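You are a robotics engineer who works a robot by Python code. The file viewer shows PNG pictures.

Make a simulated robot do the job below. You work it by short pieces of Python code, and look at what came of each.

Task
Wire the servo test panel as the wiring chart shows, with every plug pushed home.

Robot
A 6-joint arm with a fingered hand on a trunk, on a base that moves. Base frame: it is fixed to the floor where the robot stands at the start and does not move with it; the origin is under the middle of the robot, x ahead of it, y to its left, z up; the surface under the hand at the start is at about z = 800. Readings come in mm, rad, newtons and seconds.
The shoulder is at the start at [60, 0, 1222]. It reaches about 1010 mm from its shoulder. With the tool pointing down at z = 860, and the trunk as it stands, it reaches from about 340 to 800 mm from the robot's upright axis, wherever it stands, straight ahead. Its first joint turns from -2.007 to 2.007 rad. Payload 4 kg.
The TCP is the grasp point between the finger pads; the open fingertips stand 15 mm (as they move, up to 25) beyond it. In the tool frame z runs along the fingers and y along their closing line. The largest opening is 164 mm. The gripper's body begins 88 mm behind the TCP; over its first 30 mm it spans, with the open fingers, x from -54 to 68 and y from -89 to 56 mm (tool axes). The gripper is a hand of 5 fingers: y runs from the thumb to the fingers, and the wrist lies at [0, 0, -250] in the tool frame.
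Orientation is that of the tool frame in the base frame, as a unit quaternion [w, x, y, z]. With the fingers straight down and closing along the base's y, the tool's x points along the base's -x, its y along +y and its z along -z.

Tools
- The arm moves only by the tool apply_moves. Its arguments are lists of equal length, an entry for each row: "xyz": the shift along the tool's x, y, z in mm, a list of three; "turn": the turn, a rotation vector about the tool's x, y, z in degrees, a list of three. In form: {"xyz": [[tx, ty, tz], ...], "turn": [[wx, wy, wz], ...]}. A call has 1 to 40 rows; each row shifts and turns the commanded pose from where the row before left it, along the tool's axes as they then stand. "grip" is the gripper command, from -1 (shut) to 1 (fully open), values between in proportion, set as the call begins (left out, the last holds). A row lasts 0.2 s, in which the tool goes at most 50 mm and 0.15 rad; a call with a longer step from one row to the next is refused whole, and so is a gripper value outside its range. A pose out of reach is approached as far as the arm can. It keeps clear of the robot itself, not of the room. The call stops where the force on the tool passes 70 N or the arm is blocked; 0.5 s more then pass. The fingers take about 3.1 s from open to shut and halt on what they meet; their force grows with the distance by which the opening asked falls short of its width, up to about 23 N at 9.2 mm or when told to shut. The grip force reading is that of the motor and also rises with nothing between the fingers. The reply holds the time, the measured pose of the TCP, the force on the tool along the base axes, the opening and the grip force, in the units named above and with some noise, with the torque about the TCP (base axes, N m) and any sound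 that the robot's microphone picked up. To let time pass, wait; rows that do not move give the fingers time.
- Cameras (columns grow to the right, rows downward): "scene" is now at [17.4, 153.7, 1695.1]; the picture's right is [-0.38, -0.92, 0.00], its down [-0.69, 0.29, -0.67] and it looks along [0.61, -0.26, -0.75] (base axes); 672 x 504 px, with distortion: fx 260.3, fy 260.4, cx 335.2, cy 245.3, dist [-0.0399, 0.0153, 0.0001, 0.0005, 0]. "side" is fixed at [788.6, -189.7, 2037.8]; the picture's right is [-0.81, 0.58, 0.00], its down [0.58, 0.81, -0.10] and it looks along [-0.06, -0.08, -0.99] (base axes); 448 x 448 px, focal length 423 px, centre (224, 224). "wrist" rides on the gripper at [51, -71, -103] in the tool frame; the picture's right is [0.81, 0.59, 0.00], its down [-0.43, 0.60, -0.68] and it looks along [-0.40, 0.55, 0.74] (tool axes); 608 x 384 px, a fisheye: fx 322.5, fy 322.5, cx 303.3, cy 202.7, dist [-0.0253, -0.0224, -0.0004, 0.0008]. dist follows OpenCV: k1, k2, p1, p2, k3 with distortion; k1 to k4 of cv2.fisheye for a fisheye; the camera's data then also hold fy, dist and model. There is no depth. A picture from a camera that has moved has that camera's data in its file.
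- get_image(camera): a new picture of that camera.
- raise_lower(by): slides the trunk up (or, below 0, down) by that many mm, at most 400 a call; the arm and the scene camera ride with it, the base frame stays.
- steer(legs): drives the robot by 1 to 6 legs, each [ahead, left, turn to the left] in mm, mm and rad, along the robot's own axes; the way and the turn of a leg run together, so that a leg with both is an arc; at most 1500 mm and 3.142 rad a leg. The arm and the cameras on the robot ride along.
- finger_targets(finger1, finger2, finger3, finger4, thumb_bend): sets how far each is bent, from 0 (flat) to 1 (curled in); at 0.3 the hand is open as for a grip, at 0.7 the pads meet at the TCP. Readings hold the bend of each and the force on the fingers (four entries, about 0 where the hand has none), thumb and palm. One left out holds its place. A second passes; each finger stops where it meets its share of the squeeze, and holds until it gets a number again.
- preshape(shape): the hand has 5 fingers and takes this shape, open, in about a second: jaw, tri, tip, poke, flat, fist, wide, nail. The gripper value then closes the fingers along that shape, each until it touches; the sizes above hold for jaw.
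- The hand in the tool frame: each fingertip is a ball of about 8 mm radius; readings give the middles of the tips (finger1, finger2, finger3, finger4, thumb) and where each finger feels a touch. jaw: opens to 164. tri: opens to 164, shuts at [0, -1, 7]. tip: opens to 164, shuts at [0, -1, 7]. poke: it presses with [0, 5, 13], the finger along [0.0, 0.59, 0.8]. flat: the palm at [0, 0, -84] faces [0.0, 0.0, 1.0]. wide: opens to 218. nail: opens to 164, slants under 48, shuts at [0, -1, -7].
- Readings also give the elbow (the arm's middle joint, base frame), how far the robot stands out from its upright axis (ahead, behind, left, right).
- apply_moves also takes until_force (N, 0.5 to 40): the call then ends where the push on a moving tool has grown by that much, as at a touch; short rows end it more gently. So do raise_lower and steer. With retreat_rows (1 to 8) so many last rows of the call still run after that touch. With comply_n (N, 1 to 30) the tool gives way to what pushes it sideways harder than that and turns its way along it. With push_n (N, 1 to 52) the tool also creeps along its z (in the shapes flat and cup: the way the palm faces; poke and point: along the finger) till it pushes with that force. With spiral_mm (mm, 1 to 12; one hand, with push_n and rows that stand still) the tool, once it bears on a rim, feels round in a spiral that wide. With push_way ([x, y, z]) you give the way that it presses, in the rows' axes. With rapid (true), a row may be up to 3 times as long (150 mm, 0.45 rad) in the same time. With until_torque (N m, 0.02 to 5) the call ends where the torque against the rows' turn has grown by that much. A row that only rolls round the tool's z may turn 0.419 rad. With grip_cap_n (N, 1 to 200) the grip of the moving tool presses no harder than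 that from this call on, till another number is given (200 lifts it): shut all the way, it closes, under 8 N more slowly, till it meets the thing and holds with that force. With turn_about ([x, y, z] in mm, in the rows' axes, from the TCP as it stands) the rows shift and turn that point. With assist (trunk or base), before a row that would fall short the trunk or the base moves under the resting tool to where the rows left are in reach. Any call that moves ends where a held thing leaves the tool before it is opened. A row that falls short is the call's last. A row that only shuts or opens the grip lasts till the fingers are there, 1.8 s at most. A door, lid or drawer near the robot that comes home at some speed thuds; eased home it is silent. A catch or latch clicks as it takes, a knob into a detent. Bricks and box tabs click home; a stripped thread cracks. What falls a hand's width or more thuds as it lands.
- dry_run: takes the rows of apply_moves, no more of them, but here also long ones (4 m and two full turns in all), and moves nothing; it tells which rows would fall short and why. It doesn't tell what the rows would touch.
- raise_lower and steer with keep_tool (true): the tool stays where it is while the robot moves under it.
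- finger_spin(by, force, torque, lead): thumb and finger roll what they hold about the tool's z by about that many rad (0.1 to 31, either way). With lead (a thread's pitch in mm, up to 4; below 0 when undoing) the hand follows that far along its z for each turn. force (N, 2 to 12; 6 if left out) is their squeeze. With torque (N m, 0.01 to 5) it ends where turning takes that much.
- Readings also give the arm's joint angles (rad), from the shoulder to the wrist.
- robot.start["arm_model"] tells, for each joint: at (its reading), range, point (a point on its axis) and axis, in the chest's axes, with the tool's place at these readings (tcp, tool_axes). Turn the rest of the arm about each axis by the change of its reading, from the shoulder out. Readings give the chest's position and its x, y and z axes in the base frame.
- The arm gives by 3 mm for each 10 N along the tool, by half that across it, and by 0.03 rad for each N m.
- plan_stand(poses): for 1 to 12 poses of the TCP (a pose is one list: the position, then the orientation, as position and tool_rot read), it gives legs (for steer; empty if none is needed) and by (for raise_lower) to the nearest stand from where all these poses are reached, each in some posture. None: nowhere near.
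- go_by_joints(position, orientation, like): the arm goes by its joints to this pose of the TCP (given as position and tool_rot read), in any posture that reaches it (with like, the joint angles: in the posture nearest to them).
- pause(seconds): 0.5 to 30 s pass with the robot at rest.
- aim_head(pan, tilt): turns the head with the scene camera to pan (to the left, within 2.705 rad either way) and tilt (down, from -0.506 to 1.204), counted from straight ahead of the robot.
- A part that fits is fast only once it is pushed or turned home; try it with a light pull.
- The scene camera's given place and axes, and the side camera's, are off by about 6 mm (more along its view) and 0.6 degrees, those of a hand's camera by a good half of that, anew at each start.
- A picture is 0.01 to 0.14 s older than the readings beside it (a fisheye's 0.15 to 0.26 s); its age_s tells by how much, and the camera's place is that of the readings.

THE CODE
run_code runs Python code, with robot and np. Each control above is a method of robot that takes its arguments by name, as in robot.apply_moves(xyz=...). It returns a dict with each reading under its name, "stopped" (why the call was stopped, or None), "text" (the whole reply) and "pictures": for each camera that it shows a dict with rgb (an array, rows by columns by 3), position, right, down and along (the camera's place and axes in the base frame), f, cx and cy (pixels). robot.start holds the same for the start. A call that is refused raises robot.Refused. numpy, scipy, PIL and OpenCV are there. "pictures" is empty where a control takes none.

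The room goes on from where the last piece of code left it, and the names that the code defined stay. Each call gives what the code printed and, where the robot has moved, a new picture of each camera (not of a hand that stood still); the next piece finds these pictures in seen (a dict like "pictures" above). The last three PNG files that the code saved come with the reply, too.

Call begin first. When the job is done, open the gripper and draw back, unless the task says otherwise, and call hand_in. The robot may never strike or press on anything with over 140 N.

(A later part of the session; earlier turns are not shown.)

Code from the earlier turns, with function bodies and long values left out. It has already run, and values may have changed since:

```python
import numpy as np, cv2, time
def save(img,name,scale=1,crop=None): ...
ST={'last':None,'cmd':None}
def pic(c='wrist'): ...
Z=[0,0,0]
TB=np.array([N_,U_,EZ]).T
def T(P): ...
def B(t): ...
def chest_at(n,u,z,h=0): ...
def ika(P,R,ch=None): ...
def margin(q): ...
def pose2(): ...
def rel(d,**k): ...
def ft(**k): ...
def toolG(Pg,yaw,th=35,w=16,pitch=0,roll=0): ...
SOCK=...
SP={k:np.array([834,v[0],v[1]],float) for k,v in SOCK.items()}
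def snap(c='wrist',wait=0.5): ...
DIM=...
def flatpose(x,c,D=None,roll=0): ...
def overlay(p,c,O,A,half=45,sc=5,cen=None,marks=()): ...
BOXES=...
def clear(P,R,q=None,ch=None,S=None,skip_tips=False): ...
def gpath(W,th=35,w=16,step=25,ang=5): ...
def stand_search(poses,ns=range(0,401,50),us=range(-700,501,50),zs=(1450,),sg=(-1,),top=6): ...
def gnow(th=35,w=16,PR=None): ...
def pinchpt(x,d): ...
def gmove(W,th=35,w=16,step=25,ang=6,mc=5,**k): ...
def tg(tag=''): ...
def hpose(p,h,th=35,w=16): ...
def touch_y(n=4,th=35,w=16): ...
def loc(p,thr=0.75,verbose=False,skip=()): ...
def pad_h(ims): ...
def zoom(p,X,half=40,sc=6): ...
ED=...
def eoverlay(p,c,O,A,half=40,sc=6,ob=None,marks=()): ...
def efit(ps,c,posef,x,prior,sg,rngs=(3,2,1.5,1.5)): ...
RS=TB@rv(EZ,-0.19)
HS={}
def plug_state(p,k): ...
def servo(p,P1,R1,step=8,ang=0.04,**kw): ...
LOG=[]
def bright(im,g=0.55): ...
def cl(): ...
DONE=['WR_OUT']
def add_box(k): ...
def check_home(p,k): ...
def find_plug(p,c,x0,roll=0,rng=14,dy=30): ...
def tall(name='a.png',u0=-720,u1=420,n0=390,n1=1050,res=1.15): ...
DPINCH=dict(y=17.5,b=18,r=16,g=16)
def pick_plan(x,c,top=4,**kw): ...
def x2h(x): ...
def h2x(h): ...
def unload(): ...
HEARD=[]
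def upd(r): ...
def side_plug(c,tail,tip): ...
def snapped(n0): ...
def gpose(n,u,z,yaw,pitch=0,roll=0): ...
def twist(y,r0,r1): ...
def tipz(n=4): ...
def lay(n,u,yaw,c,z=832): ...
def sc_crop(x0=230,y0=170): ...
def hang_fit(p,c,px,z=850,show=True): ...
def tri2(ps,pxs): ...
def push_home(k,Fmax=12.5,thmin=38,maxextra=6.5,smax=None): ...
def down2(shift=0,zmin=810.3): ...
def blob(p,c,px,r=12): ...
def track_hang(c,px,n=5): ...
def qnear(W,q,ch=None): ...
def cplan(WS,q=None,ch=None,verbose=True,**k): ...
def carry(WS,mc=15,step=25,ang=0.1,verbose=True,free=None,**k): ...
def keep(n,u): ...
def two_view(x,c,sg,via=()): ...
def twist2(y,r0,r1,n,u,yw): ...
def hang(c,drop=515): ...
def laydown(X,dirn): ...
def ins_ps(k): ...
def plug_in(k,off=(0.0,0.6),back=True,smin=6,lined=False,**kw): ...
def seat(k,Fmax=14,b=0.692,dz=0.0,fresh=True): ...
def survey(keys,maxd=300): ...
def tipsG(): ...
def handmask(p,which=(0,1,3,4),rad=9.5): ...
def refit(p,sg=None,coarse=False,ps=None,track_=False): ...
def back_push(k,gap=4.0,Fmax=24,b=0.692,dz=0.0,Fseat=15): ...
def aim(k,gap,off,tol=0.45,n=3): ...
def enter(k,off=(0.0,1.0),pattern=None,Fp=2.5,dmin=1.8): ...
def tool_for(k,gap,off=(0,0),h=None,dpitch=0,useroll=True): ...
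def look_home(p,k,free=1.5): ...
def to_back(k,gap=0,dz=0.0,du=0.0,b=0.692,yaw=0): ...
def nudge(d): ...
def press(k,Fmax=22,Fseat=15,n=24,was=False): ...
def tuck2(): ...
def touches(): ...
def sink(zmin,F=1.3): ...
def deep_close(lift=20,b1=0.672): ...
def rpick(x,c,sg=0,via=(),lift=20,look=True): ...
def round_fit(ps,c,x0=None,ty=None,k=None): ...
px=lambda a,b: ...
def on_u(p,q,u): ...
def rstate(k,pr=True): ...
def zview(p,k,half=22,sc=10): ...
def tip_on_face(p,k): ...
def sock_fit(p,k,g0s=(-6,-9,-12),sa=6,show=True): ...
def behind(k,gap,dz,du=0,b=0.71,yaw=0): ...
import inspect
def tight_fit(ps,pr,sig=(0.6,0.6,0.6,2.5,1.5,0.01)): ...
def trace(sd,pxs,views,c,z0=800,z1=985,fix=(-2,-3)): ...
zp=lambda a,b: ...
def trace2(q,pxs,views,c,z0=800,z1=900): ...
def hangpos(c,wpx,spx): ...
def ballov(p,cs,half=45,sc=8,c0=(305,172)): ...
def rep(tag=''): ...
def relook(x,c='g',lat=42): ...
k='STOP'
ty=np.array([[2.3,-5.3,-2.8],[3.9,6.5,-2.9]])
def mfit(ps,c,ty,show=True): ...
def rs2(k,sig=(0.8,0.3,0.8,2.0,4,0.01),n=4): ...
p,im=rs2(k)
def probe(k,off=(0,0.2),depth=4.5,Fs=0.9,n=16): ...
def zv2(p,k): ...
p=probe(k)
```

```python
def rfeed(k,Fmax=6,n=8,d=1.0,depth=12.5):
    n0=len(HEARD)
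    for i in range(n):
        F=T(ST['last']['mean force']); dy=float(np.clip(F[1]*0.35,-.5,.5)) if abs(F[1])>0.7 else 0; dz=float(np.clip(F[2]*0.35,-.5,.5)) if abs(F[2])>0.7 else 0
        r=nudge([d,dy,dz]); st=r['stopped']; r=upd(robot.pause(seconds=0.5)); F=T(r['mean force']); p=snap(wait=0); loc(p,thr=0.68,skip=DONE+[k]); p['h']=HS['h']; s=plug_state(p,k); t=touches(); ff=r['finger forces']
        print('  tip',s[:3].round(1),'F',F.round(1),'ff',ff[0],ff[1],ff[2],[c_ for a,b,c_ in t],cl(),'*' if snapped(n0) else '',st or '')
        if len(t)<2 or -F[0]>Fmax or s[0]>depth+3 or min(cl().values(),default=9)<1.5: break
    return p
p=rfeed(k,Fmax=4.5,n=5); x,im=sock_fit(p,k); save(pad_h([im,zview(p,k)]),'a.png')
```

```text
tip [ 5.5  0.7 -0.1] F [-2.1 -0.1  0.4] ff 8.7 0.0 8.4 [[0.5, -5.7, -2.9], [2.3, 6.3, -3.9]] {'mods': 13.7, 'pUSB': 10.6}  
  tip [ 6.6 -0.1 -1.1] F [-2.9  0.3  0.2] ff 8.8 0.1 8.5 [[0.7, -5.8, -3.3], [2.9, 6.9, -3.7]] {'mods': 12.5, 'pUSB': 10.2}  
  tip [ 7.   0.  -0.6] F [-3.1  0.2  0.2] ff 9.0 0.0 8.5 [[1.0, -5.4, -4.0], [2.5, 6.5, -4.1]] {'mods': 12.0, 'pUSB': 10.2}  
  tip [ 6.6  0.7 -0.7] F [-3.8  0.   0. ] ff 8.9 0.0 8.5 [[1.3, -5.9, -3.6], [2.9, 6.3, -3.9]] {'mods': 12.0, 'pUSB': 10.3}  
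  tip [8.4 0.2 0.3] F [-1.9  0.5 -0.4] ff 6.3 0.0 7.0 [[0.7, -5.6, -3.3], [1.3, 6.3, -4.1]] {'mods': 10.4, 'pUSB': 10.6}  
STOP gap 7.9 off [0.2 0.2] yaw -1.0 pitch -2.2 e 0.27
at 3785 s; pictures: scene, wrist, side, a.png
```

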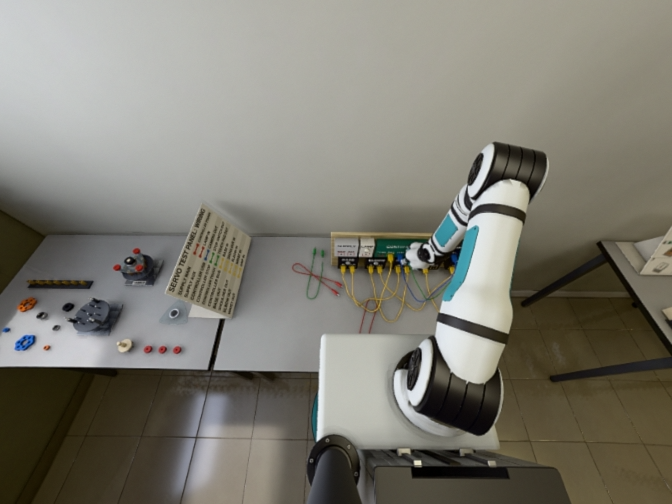

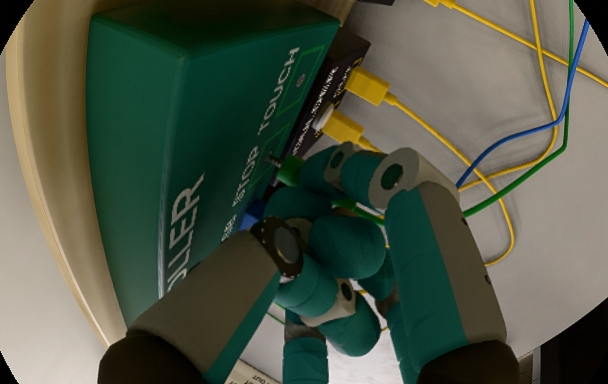

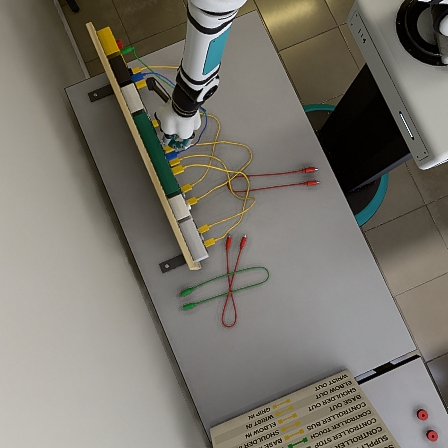

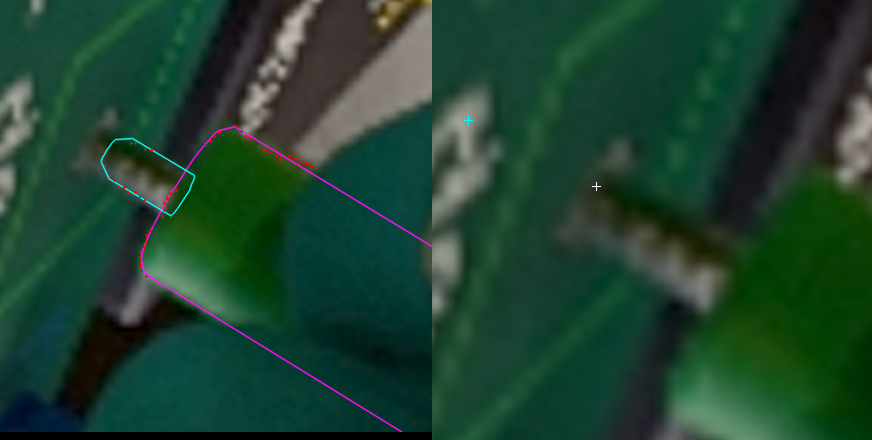

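```python
p=rfeed(k,Fmax=4.0,n=2,d=0.9); x,im=sock_fit(p,k)
unload(); ft(finger1=0.655,finger3=0.655); p=snap(); loc(p,thr=0.68,skip=DONE+[k]); x,im2=sock_fit(p,k); save(pad_h([im,im2]),'a.png'); print(gnow())
```

```text
tip [ 9.6  0.6 -0.7] F [-3.4  0.3  0.3] ff 6.7 0.0 7.1 [[1.0, -5.3, -3.7], [2.0, 6.4, -4.4]] {'mods': 9.7, 'pUSB': 9.2}  
  tip [10.7  1.1 -0.7] F [-3.5  0.1  0.7] ff 7.0 0.1 7.5 [[0.9, -4.8, -3.0], [2.4, 7.1, -4.3]] {'mods': 8.4, 'pUSB': 9.4}  
STOP gap 6.6 off [0.1 0.2] yaw -2.6 pitch -4.5 e 0.26
STOP gap 6.5 off [0. 0.] yaw -0.6 pitch -0.4 e 0.19
[ 807.46 -379.28  973.93    4.04   10.89    1.21]
at 3790 s; pictures: scene, wrist, side, a.png
```

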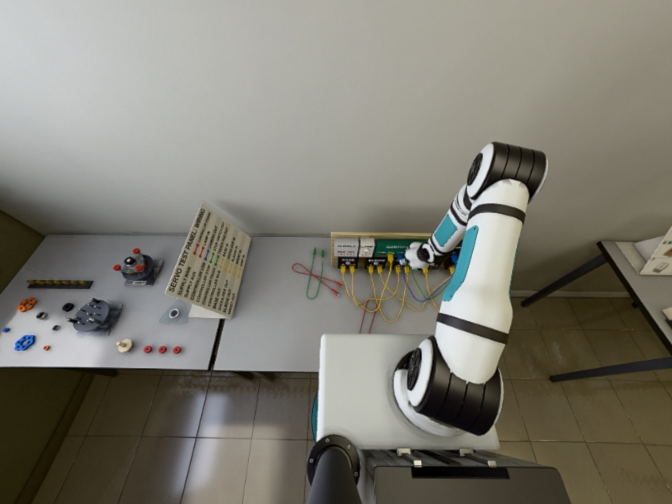

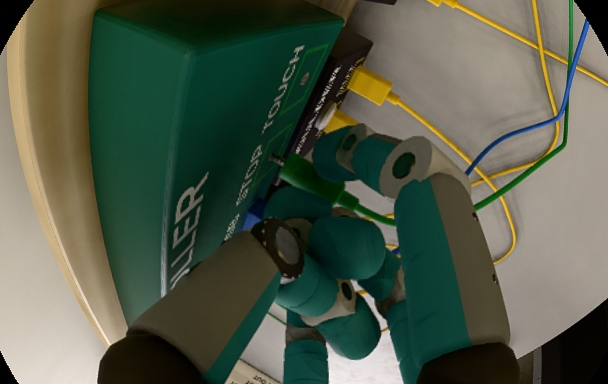

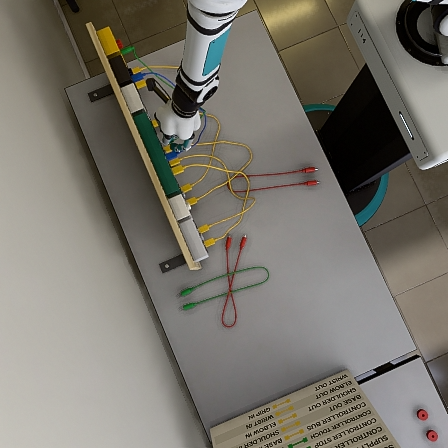

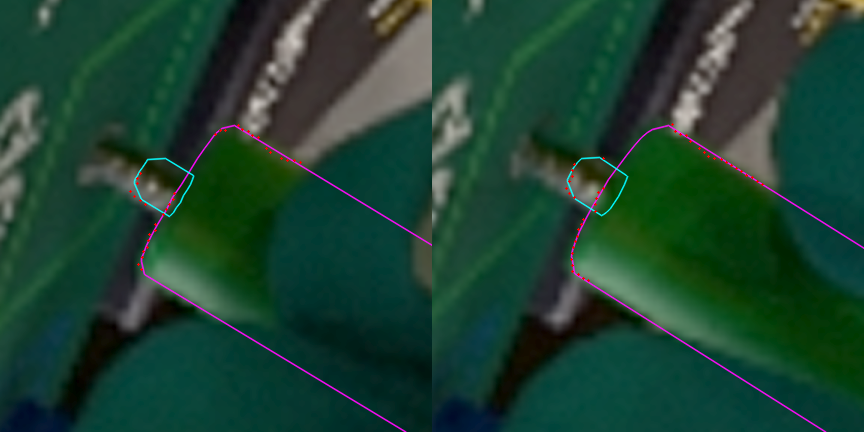

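```python
ims=behind(k,6.5,-4.5); print(gnow(),cl()); save(pad_h(ims),'a.png')
```

```text
STOP gap 8.0 off [-0.1  0.1] yaw 1.4 pitch -0.6 e 0.15
 b [0.7, 0.82, 0.69, 0.93, 1.0] f3 [2.57 9.41 1.8 ] f1 [ 3.65 -7.16  1.46] ff [6.3, 0.0, 6.1, 0.0, 0.0]
[(1, 967.9, [5.4, -2.2, 1.2]), (3, 966.3, [5.6, 4.0, -0.3])] [-3.1 -0.2 -0.2]
[ 785.13 -380.07  966.86   -0.12   -2.72   -0.34] {'pUSB': 19.6}
at 3800 s; pictures: scene, wrist, side, a.png
```

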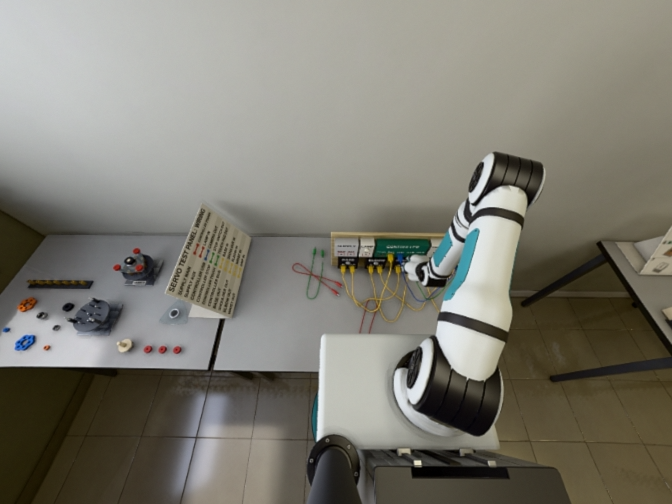

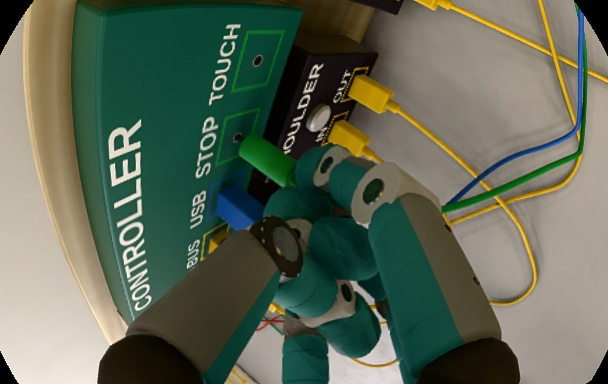

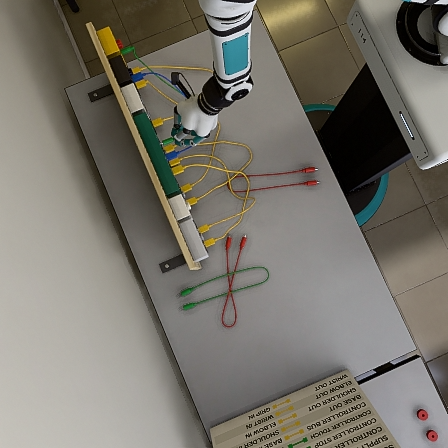

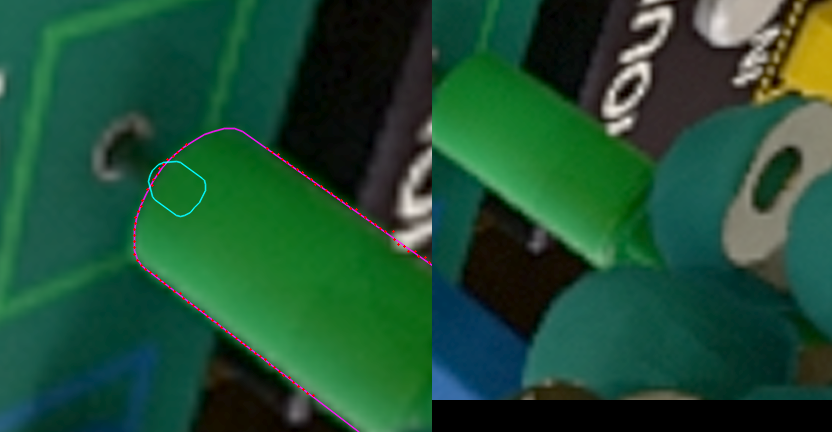

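```python
ok=press(k,Fmax=17,Fseat=13); print(ok); p=snap(); loc(p,thr=0.68,skip=DONE+[k]); x,im=sock_fit(p,k,g0s=(0,-2,-5)); save(im,'a.png'); tg()
```

```text
-45.8 F [-5.2 -0.2  0.7] ff [7.4, 0.0, 7.0] 
   -44.5 F [-6.5 -0.1  0. ] ff [6.7, 0.0, 6.8] 
   -43.6 F [-7.3  0.   0.9] ff [7.1, 0.0, 7.3] 
   -41.9 F [-8.3 -0.1  0.5] ff [7.2, 0.0, 7.6] 
   -41.4 F [-9.6  0.3  1. ] ff [7.6, 0.0, 8.1] 
   -40.4 F [-9.6 -0.4  0.6] ff [7.7, 0.1, 7.4] 
   -40.8 F [-14.7  -0.    0.8] ff [10.1, 0.0, 10.6] 
   -38.9 F [-13.8  -0.1   1.5] ff [10.2, 0.1, 10.7] 
   -37.5 F [-17.2  -0.3   1.4] ff [12.0, 0.0, 12.0] 
False
STOP gap 2.8 off [-0.2 -0.1] yaw 5.3 pitch 0.4 e 0.17
 b [0.69, 0.82, 0.7, 0.94, 1.0] f3 [1.72 8.8  1.81] f1 [ 1.19 -8.39  1.69] ff [11.9, 0.0, 12.1, 0.0, 0.2]
at 3817 s; pictures: scene, wrist, side, a.png
```

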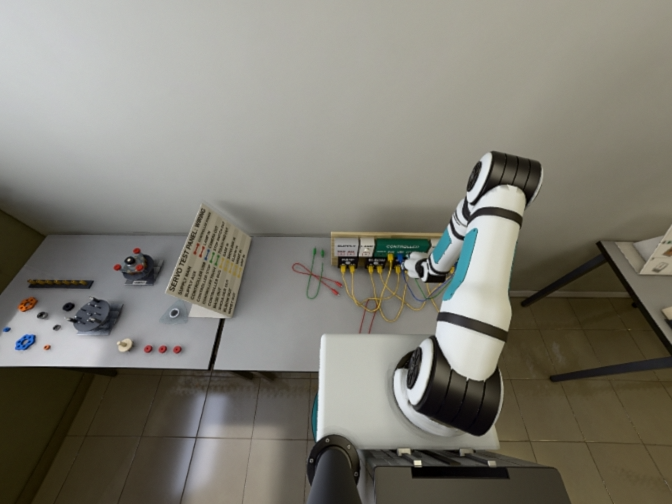

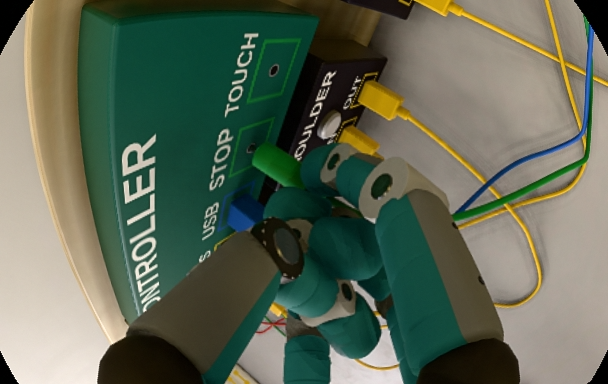

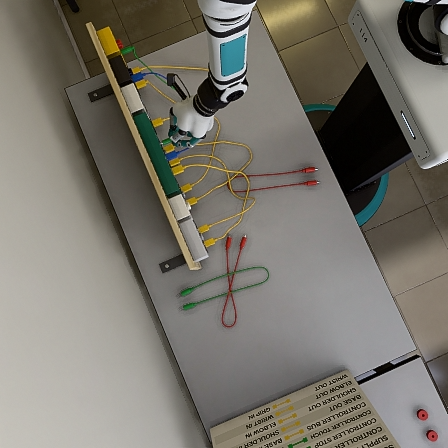

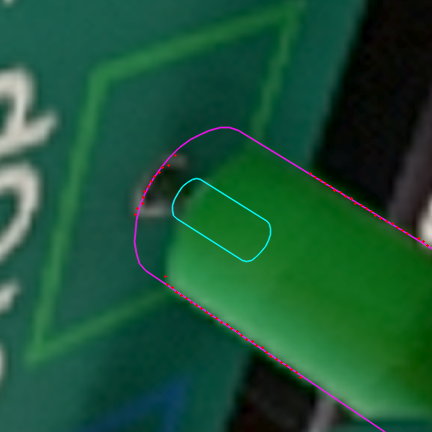

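```python
for i in range(8):
    F=T(ST['last']['mean force'])
    if F[0]>-6: break
    nudge([-1,0,0]); upd(robot.pause(seconds=0.5)); print(T(ST['last']['mean force']).round(1),gnow()[:3])
def sfit(k,g0s=(-5,-6.5,-8)):
    p=snap(); loc(p,thr=0.68,skip=DONE+[k]); x,im=sock_fit(p,k,g0s=g0s); print('   G',gnow(PR=p['tool'])[:3]-SP[k],'nl',p['nloc']); return x,im
x,im=sfit(k,(-6.5,-8)); x,im2=sfit(k,(-7,-9)); save(pad_h([im,im2]),'a.png'); print(touches())
```

```text
[-15.2  -0.6   1.1] [ 794.37 -380.13  967.91]
[-13.7  -0.1   1.1] [ 794.3  -380.28  969.03]
[-12.1   0.6   0.7] [ 793.99 -380.51  969.1 ]
[-10.3   0.3   0.2] [ 793.63 -380.62  968.35]
[-10.    0.2   0.3] [ 793.64 -380.67  968.3 ]
[-9. -0.  0.] [ 793.42 -380.01  968.24]
[-8.3  0.7 -0. ] [ 792.82 -380.34  967.64]
[-7.3  0.3 -0.3] [ 792.2  -380.01  967.22]
STOP gap 5.3 off [-0.   0.1] yaw 4.3 pitch 2.3 e 0.12
   G [-39.88  -0.56  -2.94] nl 1
STOP gap 5.2 off [-0.  0.] yaw 3.6 pitch 1.7 e 0.11
   G [-39.9   -0.56  -2.95] nl 1
[(1, 968.5, [5.2, -4.4, 2.2]), (3, 968.7, [5.5, 4.2, 2.4])]
at 3825 s; pictures: scene, wrist, side, a.png
```

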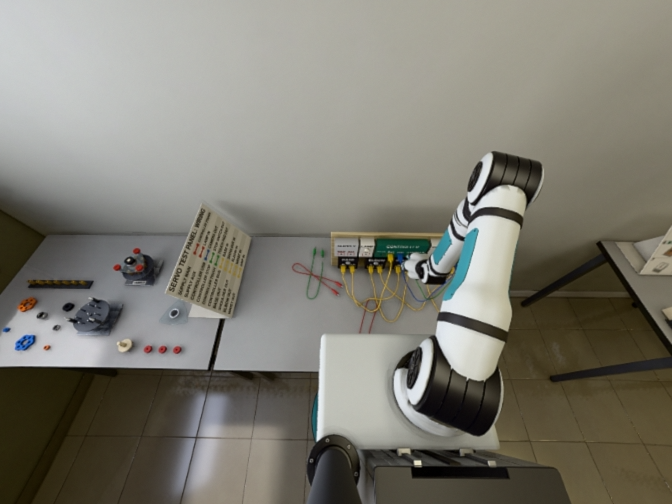

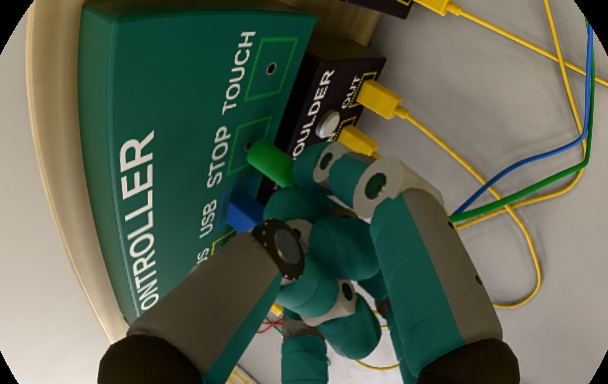

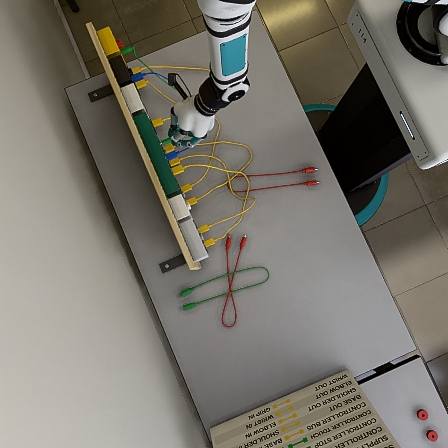

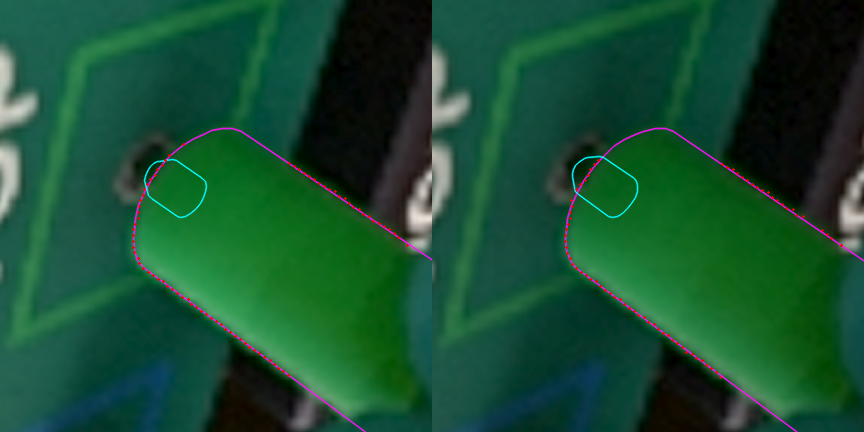

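```python
def wiggle(k,r=1.0,fwd=0.4,m=8,until=10):
    P,R=pose2(); pts=[np.zeros(3)]+[np.array([fwd*(i+1),r*np.cos(2*np.pi*i/m),r*np.sin(2*np.pi*i/m)]) for i in range(m)]+[np.array([fwd*m,0,0])]
    xyz=[(R.T@(TB@(b-a))).tolist() for a,b in zip(pts,pts[1:])]; return upd(robot.apply_moves(xyz=xyz,turn=[Z]*len(xyz),until_force=until))
def wpress(k,Fmax=18,Fseat=13,n=8,r=1.0,was=False):
    n0=len(HEARD)
    for i in range(n):
        F=T(ST['last']['mean force']); st=wiggle(k,r=r,fwd=0.35 if -F[0]<11 else 0.18)['stopped']; q=upd(robot.pause(seconds=0.5)); F=T(q['mean force']); g=gnow()[:3]-SP[k]; ff=q['finger forces']
        print('  G',g.round(1),'F',F.round(1),'ff',ff[0],ff[1],ff[2],'*' if snapped(n0) else '',st or '')
        if ((snapped(n0) or was) and -F[0]>Fseat) or -F[0]>Fmax or g[0]>-(ED[SOCK[k][2]]['L']+2): break
        dy=float(np.clip(F[1]*0.4,-.7,.7)) if abs(F[1])>0.5 else 0; dz=float(np.clip(F[2]*0.4,-.7,.7)) if abs(F[2])>0.5 else 0
        if dy or dz: nudge([0,dy,dz]); upd(robot.pause(seconds=0.5))
    return snapped(n0)
print(wpress(k,n=5)); x,im=sfit(k,(0,-2,-4,-6)); save(im,'a.png')
```

```text
G [-38.6  -0.9  -2.3] F [-10.2  -0.5   0.9] ff 9.9 0.1 9.4  
  G [-36.5  -0.5  -2.5] F [-9.7 -0.4  0.8] ff 9.4 0.0 8.9  
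   [3833.8] heard: snap
  G [-34.8  -0.8  -1.3] F [-11.3  -0.1   1.2] ff 10.3 0.0 8.9 * 
  G [-33.   -0.6  -0.7] F [-14.8  -0.1   1.7] ff 11.2 0.0 11.1 * 
True
STOP gap 0.2 off [0.1 0.2] yaw 3.0 pitch 2.2 e 0.11
   G [-33.63  -0.57  -0.81] nl 1
at 3838 s; pictures: scene, wrist, side, a.png
```

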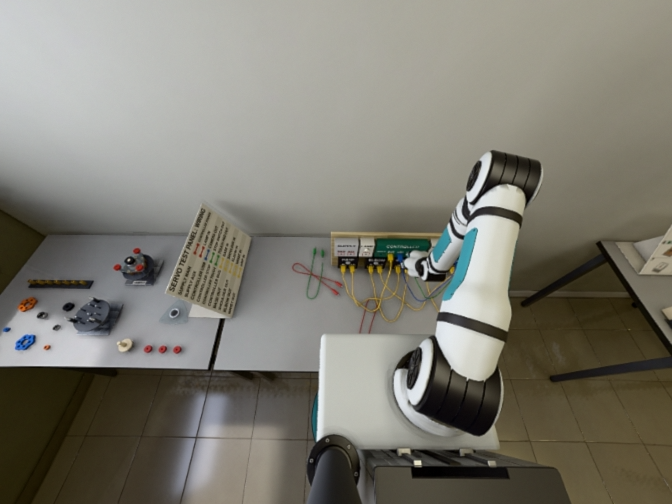

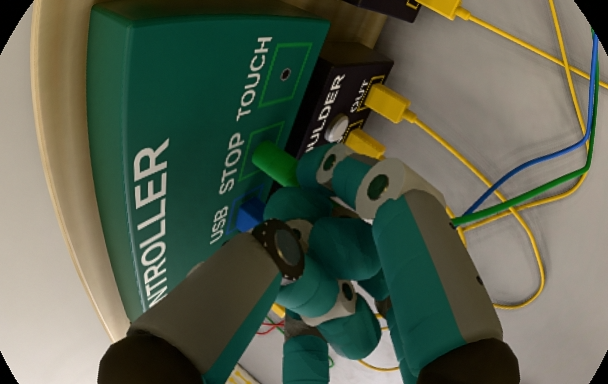

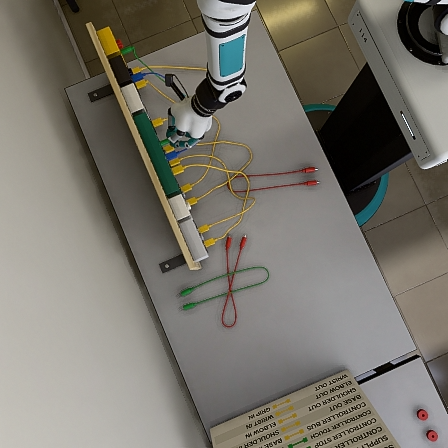

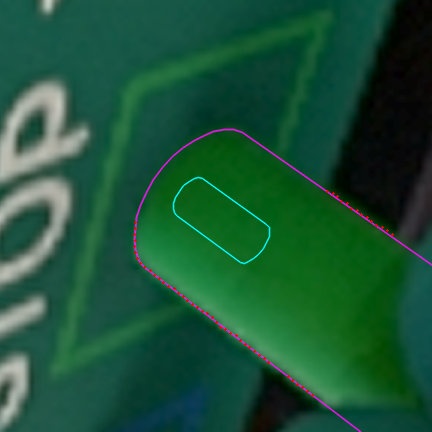

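```python
def rrelease(k):
    unload(); ft(finger1=0.65,finger3=0.65); rel([-14,0,14],step=4); rel([-45,0,14]); DONE.append(k); add_box(k)
rrelease(k); ims=survey(['STOP','USB','BUS','SH_OUT','SH_IN']); save(pad_h(ims),'a.png'); tall('b.png',u0=-400,u1=420)
```

```text
nl 1 ['STOP -1.8 (p-0.8 e0.25)', 'SH_OUT -0.3 (p-0.2 e0.21)', 'SH_IN -0.1 (p0.3 e0.23)']
at 3851 s; pictures: scene, wrist, side, a.png, b.png
```

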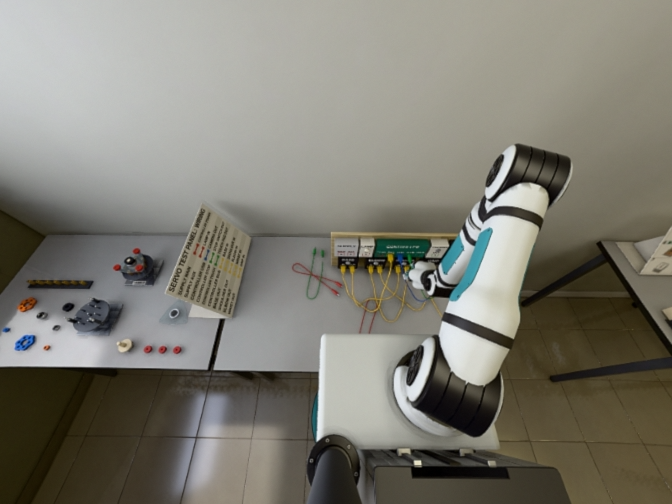

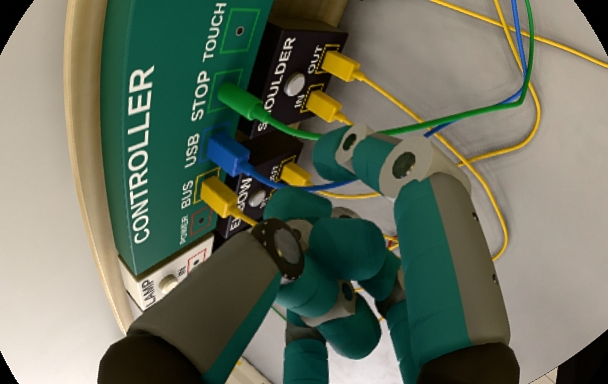

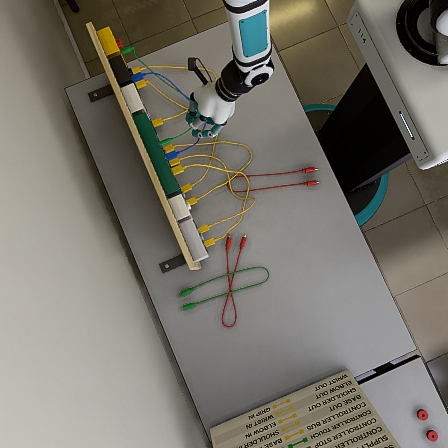

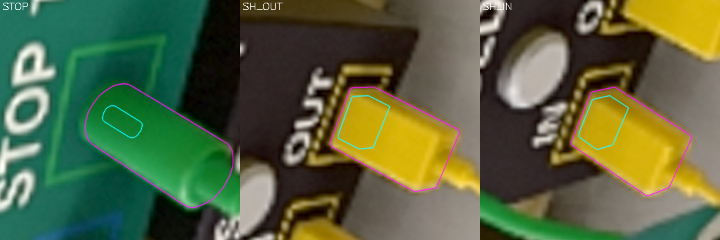

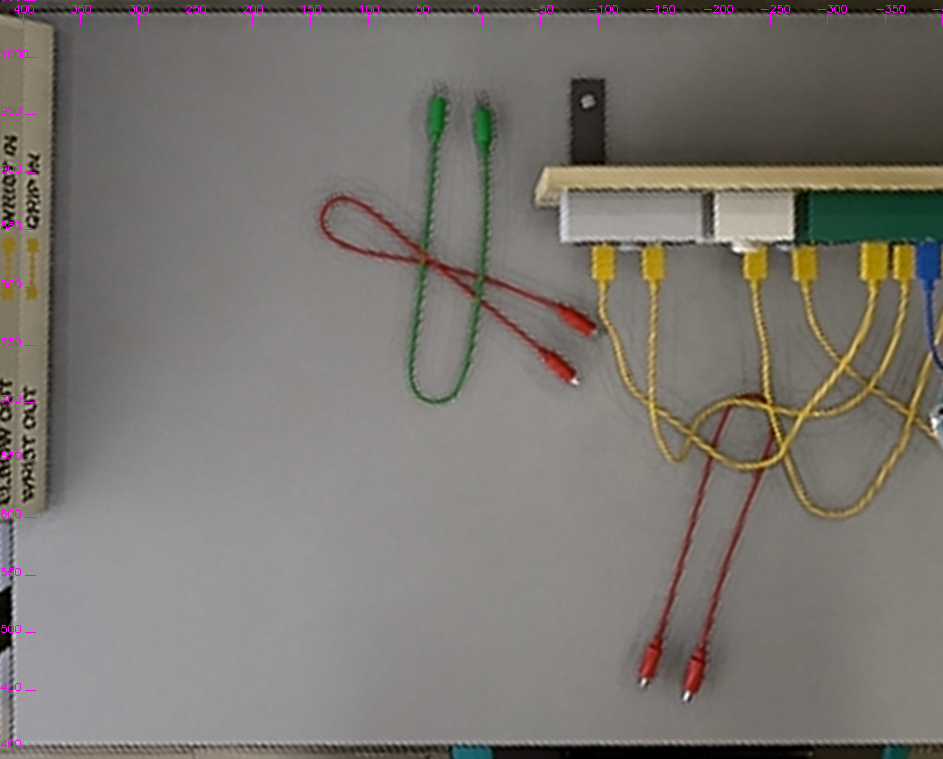

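```python
def homeview(p,k,gap=0,half=36,sc=9,gam=0.7):
    c=SOCK[k][2]; t0=ED[c]['tl']; ED[c]['tl']=-6
    try: im=bright(eoverlay(p,c,B(SP[k]+[-gap,0,0.2]),RS,half=half,sc=sc),gam)
    finally: ED[c]['tl']=t0
    return im
gmove([(740,-362,1000,0)]); p=snap(); loc(p,thr=0.68,skip=DONE,verbose=True); x,e,im=check_home(p,'STOP'); print(x,e)
save(pad_h([homeview(p,'STOP'),homeview(p,'STOP',1.8)]),'a.png')
```

```text
[-0.31  0.05  1.11  0.93 -1.18  0.  ] 0.5373352510844918
at 3852 s; pictures: scene, wrist, side, a.png
```

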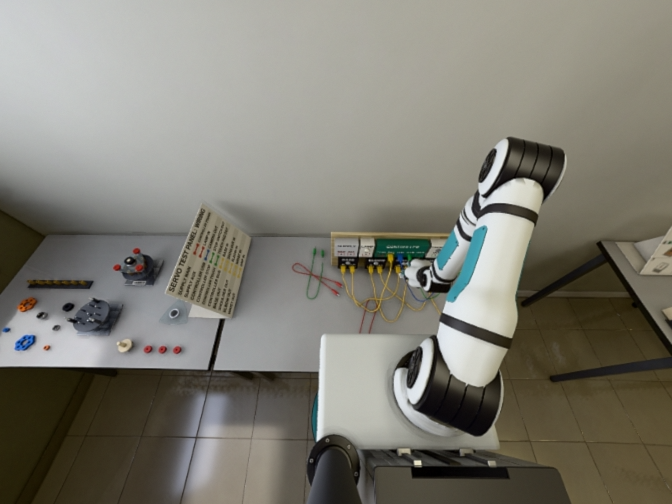

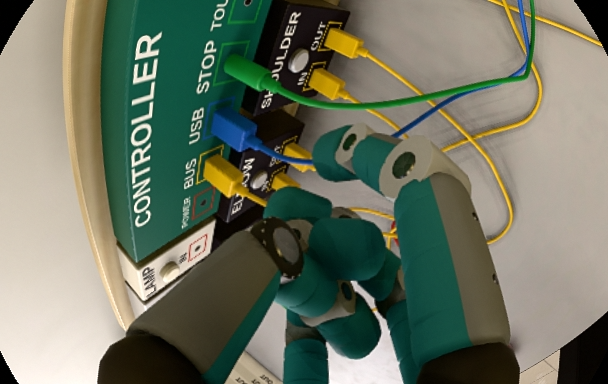

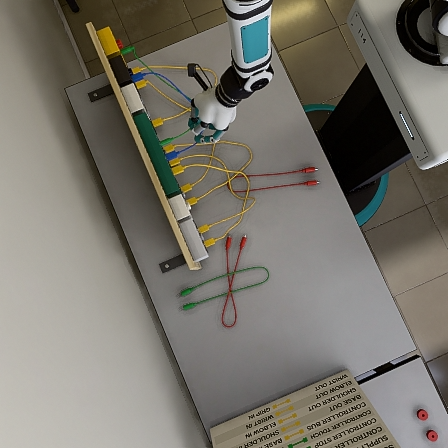

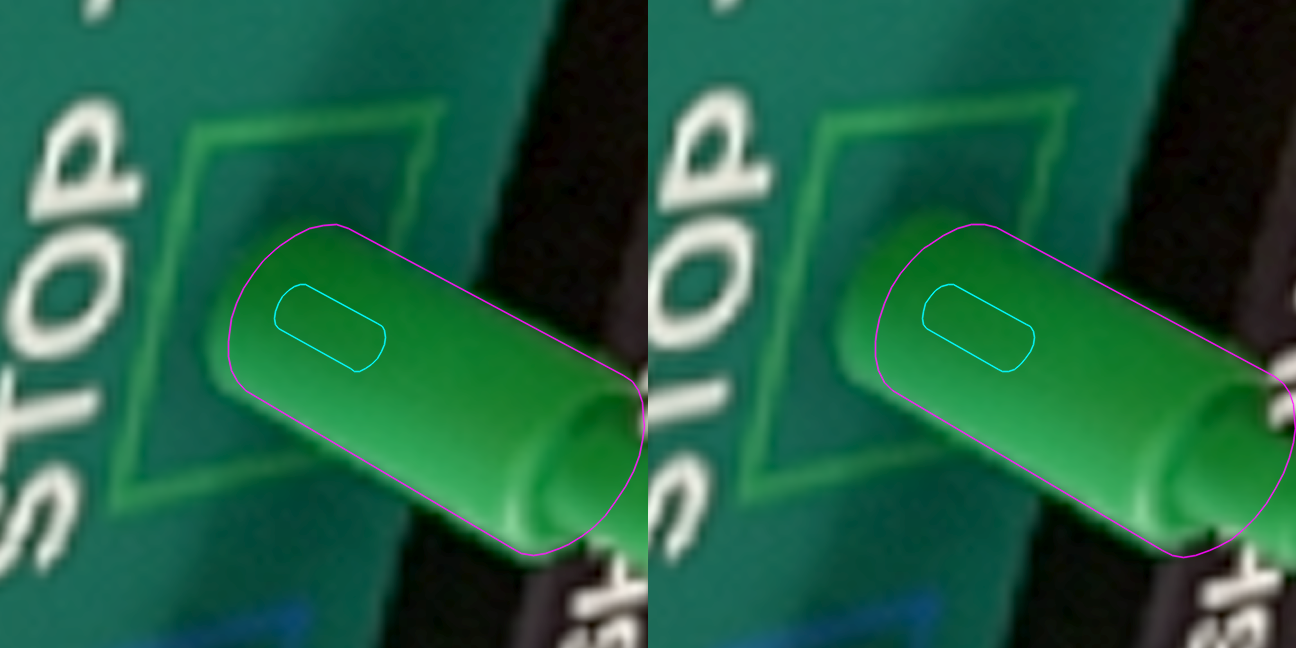

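```python
gmove([(700,-380,1020,0)]); ps_=pic('side'); save(zoom(ps_,(235,270),60,8),'a.png')
xa=side_plug('r',(227,250),(229,233)); xb=side_plug('r',(240,249),(245,234))
pick_plan(xb,'r',top=8)
print(ED['r'],DIM['r'],DPINCH)
```

```text
side fit [ 760.64  -96.2  -126.19] 0.07
side fit [ 720.54  -78.72 -132.48] 0.08
here 0.19 247.31339748627636 -251.46835471644354 1449.3 0.19 1.15 [-0.45, 1.59, 0.0, 0.95, -0.23, 1.19, 0.4] [-0.51, 1.44, 0.0, 1.14, -0.2, 1.15, 0.45]
0.39 300 -200 1450 0.43 0.95 [-0.41, 1.45, 0.0, 1.3, -0.29, 0.98, 0.44] [-0.47, 1.33, 0.0, 1.45, -0.25, 0.96, 0.48]
0.38 350 -200 1450 0.55 0.84 [-0.45, 1.4, 0.0, 1.48, -0.28, 0.87, 0.5] [-0.52, 1.28, 0.0, 1.61, -0.23, 0.85, 0.53]
0.38 350 -250 1450 0.48 0.91 [-0.53, 1.42, 0.0, 1.39, -0.21, 0.93, 0.51] [-0.61, 1.31, 0.0, 1.52, -0.16, 0.92, 0.54]
0.38 300 -150 1450 0.49 0.89 [-0.32, 1.43, 0.0, 1.37, -0.36, 0.92, 0.42] [-0.39, 1.3, 0.0, 1.53, -0.32, 0.9, 0.46]
0.37 400 -200 1450 0.65 0.73 [-0.5, 1.36, 0.0, 1.63, -0.28, 0.76, 0.55] [-0.58, 1.24, 0.0, 1.75, -0.21, 0.75, 0.57]
0.37 400 -250 1450 0.59 0.81 [-0.59, 1.38, 0.0, 1.54, -0.19, 0.83, 0.56] [-0.67, 1.27, 0.0, 1.66, -0.13, 0.83, 0.58]
0.37 350 -150 1450 0.6 0.78 [-0.35, 1.38, 0.0, 1.55, -0.37, 0.81, 0.49] [-0.43, 1.26, 0.0, 1.69, -0.32, 0.79, 0.52]
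0.37 300 -100 1450 0.53 0.84 [-0.23, 1.41, 0.0, 1.42, -0.43, 0.88, 0.4] [-0.29, 1.28, 0.0, 1.59, -0.4, 0.85, 0.45]
{'table': 2.7, 'mods': -17.6, 'board': 4.9, 'kBASE': 12.9, 'pBASE_OUT': 29.7, 'pBASE_IN': -8.9}
{'L': 26.5, 'W': 12.9, 'H': 12.9, 'c': 0.7, 'tl': 9.5, 'tw': 5.5, 'th': 5.5, 'tc': 1.0} {'L': np.float64(27.56978823597493), 'W': np.float64(13.09742156957627), 'H': np.float64(13.09742156957627), 'tl': 10.0, 'tw': 5.5, 'th': 5.5, 'rr': np.float64(3.6725390145408223), 'rl': 8.0} {'y': 18.5, 'b': 19.5, 'r': 21, 'g': 21}
at 3853 s; pictures: scene, wrist, side, a.png
```

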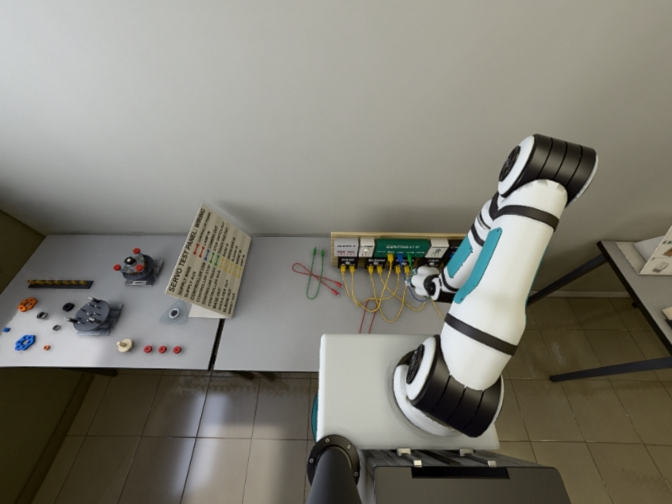

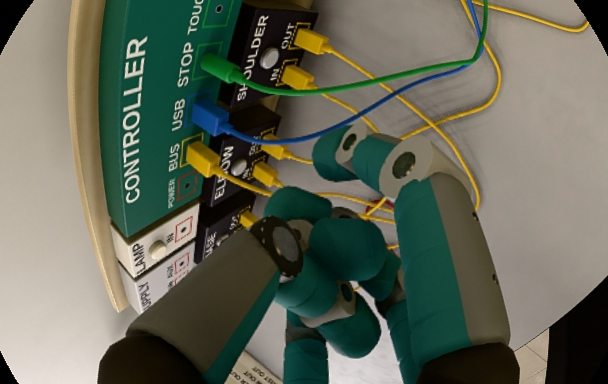

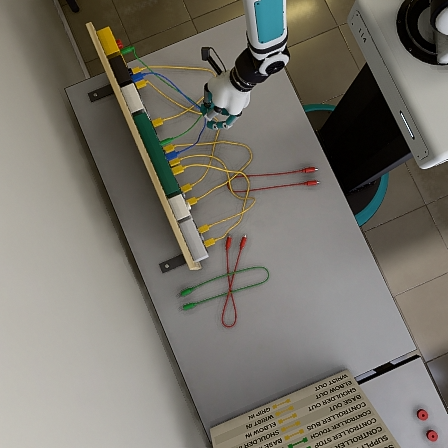

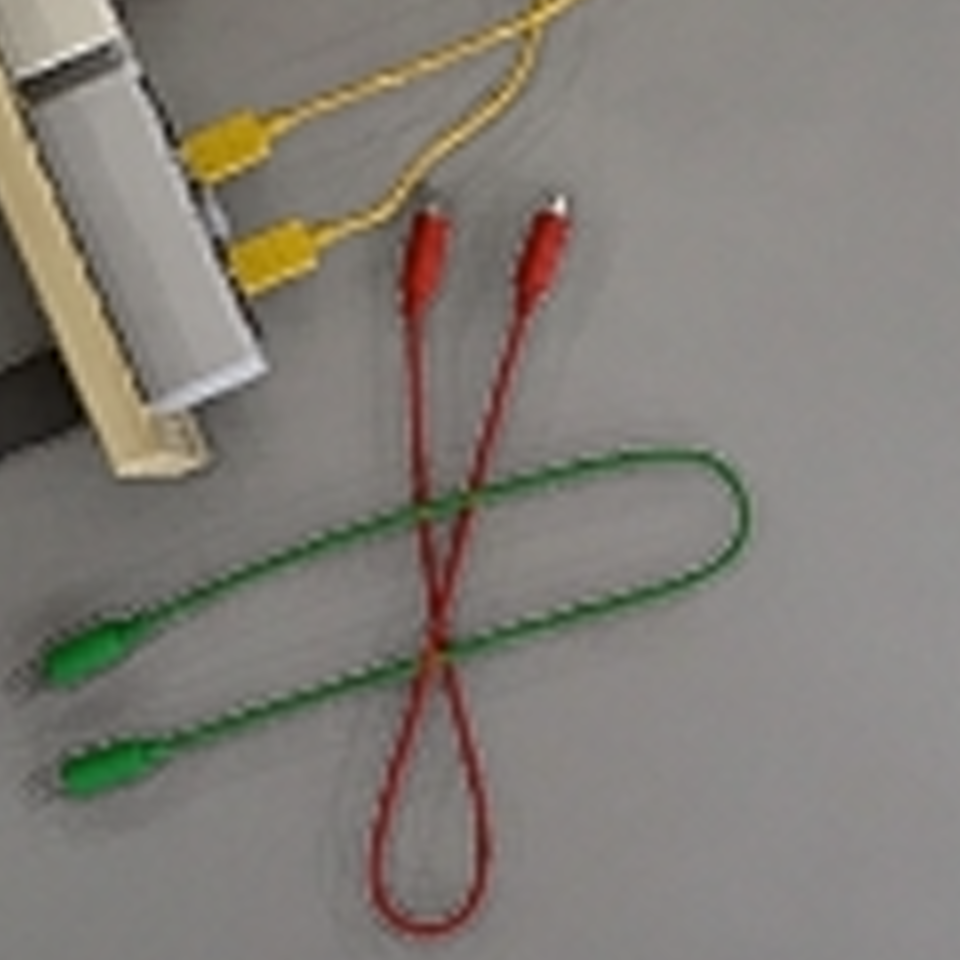

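```python
g=pinchpt(xb,21)
for dy in (0,10,20):
  for z in (900,843,811): print(dy,z,{a:round(b) for a,b in clear(*gpose(*g,z,xb[2]+dy)).items() if b<30})
xl=side_plug('g',(194,305),(179,309)); xr=side_plug('g',(192,288),(177,295))
for x in (xl,xr):
    g=pinchpt(x,21)
    for dy in (0,-10,-20,-30): print(g.round(),round(x[2]),dy,{a:round(b) for a,b in clear(*gpose(*g,811,x[2]+dy)).items() if b<30})
print({k:(np.round(v[0]),np.round(v[1])) for k,v in BOXES.items() if k[0] not in 'pk'})
```

```text
0 900 {'mods': 15}
0 843 {'mods': 15, 'pBASE_IN': 25}
0 811 {'table': 3, 'mods': 15, 'pBASE_IN': 24}
10 900 {'mods': 26}
10 843 {'mods': 26}
10 811 {'table': 3, 'mods': 26}
20 900 {}
20 843 {}
20 811 {'table': 3}
side fit [960.52  35.89  -3.85] 0.11
side fit [950.93  -2.72   3.08] 0.10
[940.  37.] -4 0 {'table': 3, 'mods': 3, 'board': -14}
[940.  37.] -4 -10 {'table': 3, 'mods': 2, 'board': -11}
[940.  37.] -4 -20 {'table': 3, 'mods': 12, 'board': 0}
[940.  37.] -4 -30 {'table': 3, 'mods': 25, 'board': 15}
[930.  -4.] 3 0 {'table': 3, 'mods': -22, 'board': -23}
[930.  -4.] 3 -10 {'table': 3, 'mods': -17, 'board': -29}
[930.  -4.] 3 -20 {'table': 3, 'mods': -31, 'board': -22}
[930.  -4.] 3 -30 {'table': 3, 'mods': -25, 'board': -11}
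{'table': (array([ 400, -712,  700]), array([1042, 1450,  800])), 'mods': (array([ 832, -686,  838]), array([ 875,  -64, 1043])), 'board': (array([ 870, -697,  800]), array([ 887,  -52, 1064])), 'wall': (array([ 1058, -3000,     0]), array([1200, 3000, 3000]))}
at 3853 s; pictures: none, as the robot has not moved
```

```python
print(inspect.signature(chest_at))
def sols(W,b):
    W=np.r_[np.array(W,float),[0,0]][:6]; ch_=chest_at(b[0],b[1],1450); S=ika(*toolG(W[:3],W[3],35,pitch=W[4],roll=W[5]),ch_)
    return [(round(margin(s),2),np.array(s)[[0,1,3,4,5,6]].round(2).tolist()) for s in S]
for b,Ws in [((250,-100),[(735,-63,811,-127),(660,-30,900,-100),(640,0,1000,-70)]),((100,0),[(640,0,1000,-70),(620,20,1100,-45),(600,30,1180,-22,-6)]),((0,30),[(620,20,1100,-45),(600,30,1180,-22,-6),(600,30,1290,0,-15),(600,30,1375,25,-25),(600,30,1130,15,-20),(600,30,1000,0,0)])]:
    for W in Ws: print(b,W,sols(W,b))
```

```text
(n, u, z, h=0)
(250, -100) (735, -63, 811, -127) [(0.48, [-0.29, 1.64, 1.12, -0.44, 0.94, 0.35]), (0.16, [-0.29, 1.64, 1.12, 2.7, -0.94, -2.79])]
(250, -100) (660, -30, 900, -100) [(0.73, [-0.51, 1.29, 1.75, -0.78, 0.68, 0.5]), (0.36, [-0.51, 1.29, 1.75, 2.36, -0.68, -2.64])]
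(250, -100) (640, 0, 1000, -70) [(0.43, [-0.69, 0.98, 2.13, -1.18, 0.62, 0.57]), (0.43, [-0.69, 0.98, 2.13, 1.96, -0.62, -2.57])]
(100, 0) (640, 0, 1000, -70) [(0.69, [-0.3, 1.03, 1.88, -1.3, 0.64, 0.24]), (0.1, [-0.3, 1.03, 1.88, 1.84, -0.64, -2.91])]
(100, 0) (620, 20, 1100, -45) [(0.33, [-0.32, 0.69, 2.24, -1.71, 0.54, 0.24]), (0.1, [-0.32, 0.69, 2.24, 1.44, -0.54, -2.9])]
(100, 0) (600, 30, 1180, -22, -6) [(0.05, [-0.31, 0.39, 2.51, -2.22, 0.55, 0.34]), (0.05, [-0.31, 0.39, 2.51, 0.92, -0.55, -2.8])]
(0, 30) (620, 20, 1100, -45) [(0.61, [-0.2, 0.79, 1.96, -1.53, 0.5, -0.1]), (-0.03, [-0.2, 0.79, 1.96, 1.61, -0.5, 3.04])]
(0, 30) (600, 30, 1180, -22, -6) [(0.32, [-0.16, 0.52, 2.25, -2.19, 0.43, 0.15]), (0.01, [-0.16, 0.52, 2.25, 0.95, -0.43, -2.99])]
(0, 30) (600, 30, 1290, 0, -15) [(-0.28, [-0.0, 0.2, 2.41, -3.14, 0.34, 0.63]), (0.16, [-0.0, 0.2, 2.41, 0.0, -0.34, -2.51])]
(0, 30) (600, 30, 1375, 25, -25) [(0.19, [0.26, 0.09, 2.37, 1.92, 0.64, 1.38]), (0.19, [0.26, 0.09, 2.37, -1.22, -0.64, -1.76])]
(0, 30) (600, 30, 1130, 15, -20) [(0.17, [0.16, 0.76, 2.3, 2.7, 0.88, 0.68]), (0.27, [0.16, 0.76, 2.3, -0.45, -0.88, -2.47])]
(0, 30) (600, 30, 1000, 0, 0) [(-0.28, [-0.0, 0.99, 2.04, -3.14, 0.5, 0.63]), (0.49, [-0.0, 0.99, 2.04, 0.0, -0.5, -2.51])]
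at 3853 s; pictures: none, as the robot has not moved
```

```python
g=pinchpt(xb,21); ps=gpath([(700,-40,950,-100),(*g,900,-125),(*g,811,-125)],step=60)
for r in stand_search(ps,sg=(-1,),top=6): print(*r)
ch_=chest_at(250,-50,1450); print(sols((700,-180,1020,0),(250,-50)))
```

```text
0.35 400 -50 1450 0.43 0.53 [-0.47, 1.15, 0.0, 2.13, 2.12, -0.53, -2.3] [-0.28, 1.52, 0.0, 1.67, 2.41, -0.57, -2.45]
0.32 350 -50 1450 0.36 0.59 [-0.4, 1.15, 0.0, 2.02, 2.2, -0.59, -2.47] [-0.25, 1.53, 0.0, 1.54, 2.49, -0.66, -2.59]
0.25 300 -50 1450 0.3 0.66 [-0.36, 1.17, 0.0, 1.89, 2.27, -0.66, -2.62] [-0.22, 1.57, 0.0, 1.38, 2.55, -0.76, -2.7]
0.23 400 -100 1450 0.27 0.55 [-0.6, 1.15, 0.0, 2.07, 2.35, -0.55, -2.41] [-0.41, 1.52, 0.0, 1.63, 2.58, -0.6, -2.51]
0.2 350 -100 1450 0.24 0.63 [-0.52, 1.16, 0.0, 1.96, 2.38, -0.63, -2.54] [-0.36, 1.54, 0.0, 1.49, 2.62, -0.7, -2.61]
0.18 300 -100 1450 0.21 0.7 [-0.47, 1.18, 0.0, 1.84, 2.42, -0.7, -2.66] [-0.32, 1.58, 0.0, 1.33, 2.65, -0.81, -2.7]
[(0.12, [0.48, 0.9, 2.39, 2.74, 0.74, 0.53]), (0.18, [0.48, 0.9, 2.39, -0.4, -0.74, -2.61])]
at 3853 s; pictures: none, as the robot has not moved
```

```python
keep(180,-200); carry([((680,-200,1030,-20),0)]); keep(180,-70); carry([((690,-60,1000,-70),0),((700,-40,950,-100),0)]); keep(345,-65)
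ft(finger1=0.645,finger3=0.645); gmove([(*(g+[-8,8]),900,-122)]); p=snap(); print(cl()); x,e=find_plug(p,'r',xb,rng=10,dy=20); print(x,e); save(overlay(p,'r',*flatpose(x,'r'),half=55,sc=5),'a.png')
```

```text
base (array([ 178.9, -198.8]), np.float64(-0.0049238551539801945)) None
None [ 698.82 -378.82 1018.83   -0.16    0.24   -0.28] [0.503, 0.913, 0.0, 2.171, -0.541, -0.557, -2.47]
carry 9 rows margin 0.24 {} yaw -3..-20 (span 17) pitch -0..2 roll 1 q [-0.16  0.86  2.33  0.47 -0.66 -2.47]
base (array([180.98, -72.17]), np.float64(-0.004826187985360969)) None
None [ 680.21 -201.11 1029.1   -19.92    0.12   -0.06] [0.251, 0.866, 0.0, 2.316, 0.087, -0.649, -2.508]
carry 22 rows margin 0.09 {} yaw -22..-100 (span 78) pitch -2..0 roll 5 q [-0.35  1.23  1.58  2.39 -0.82 -2.91]
base (array([339.5 , -66.52]), np.float64(-0.003199800052643781)) None
None [693.96 -40.29 949.16 -99.91  -0.24   0.03] [-0.487, 1.122, 0.0, 2.049, 2.192, -0.597, -2.47]
{}
<string>:65: RuntimeWarning: Mean of empty slice.
numpy/_core/_methods.py:144: RuntimeWarning: invalid value encountered in scalar divide
  ret = ret.dtype.type(ret / rcount)
[ 739.64  -84.01 -130.71] nan
at 3873 s; pictures: scene, wrist, side, a.png
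```

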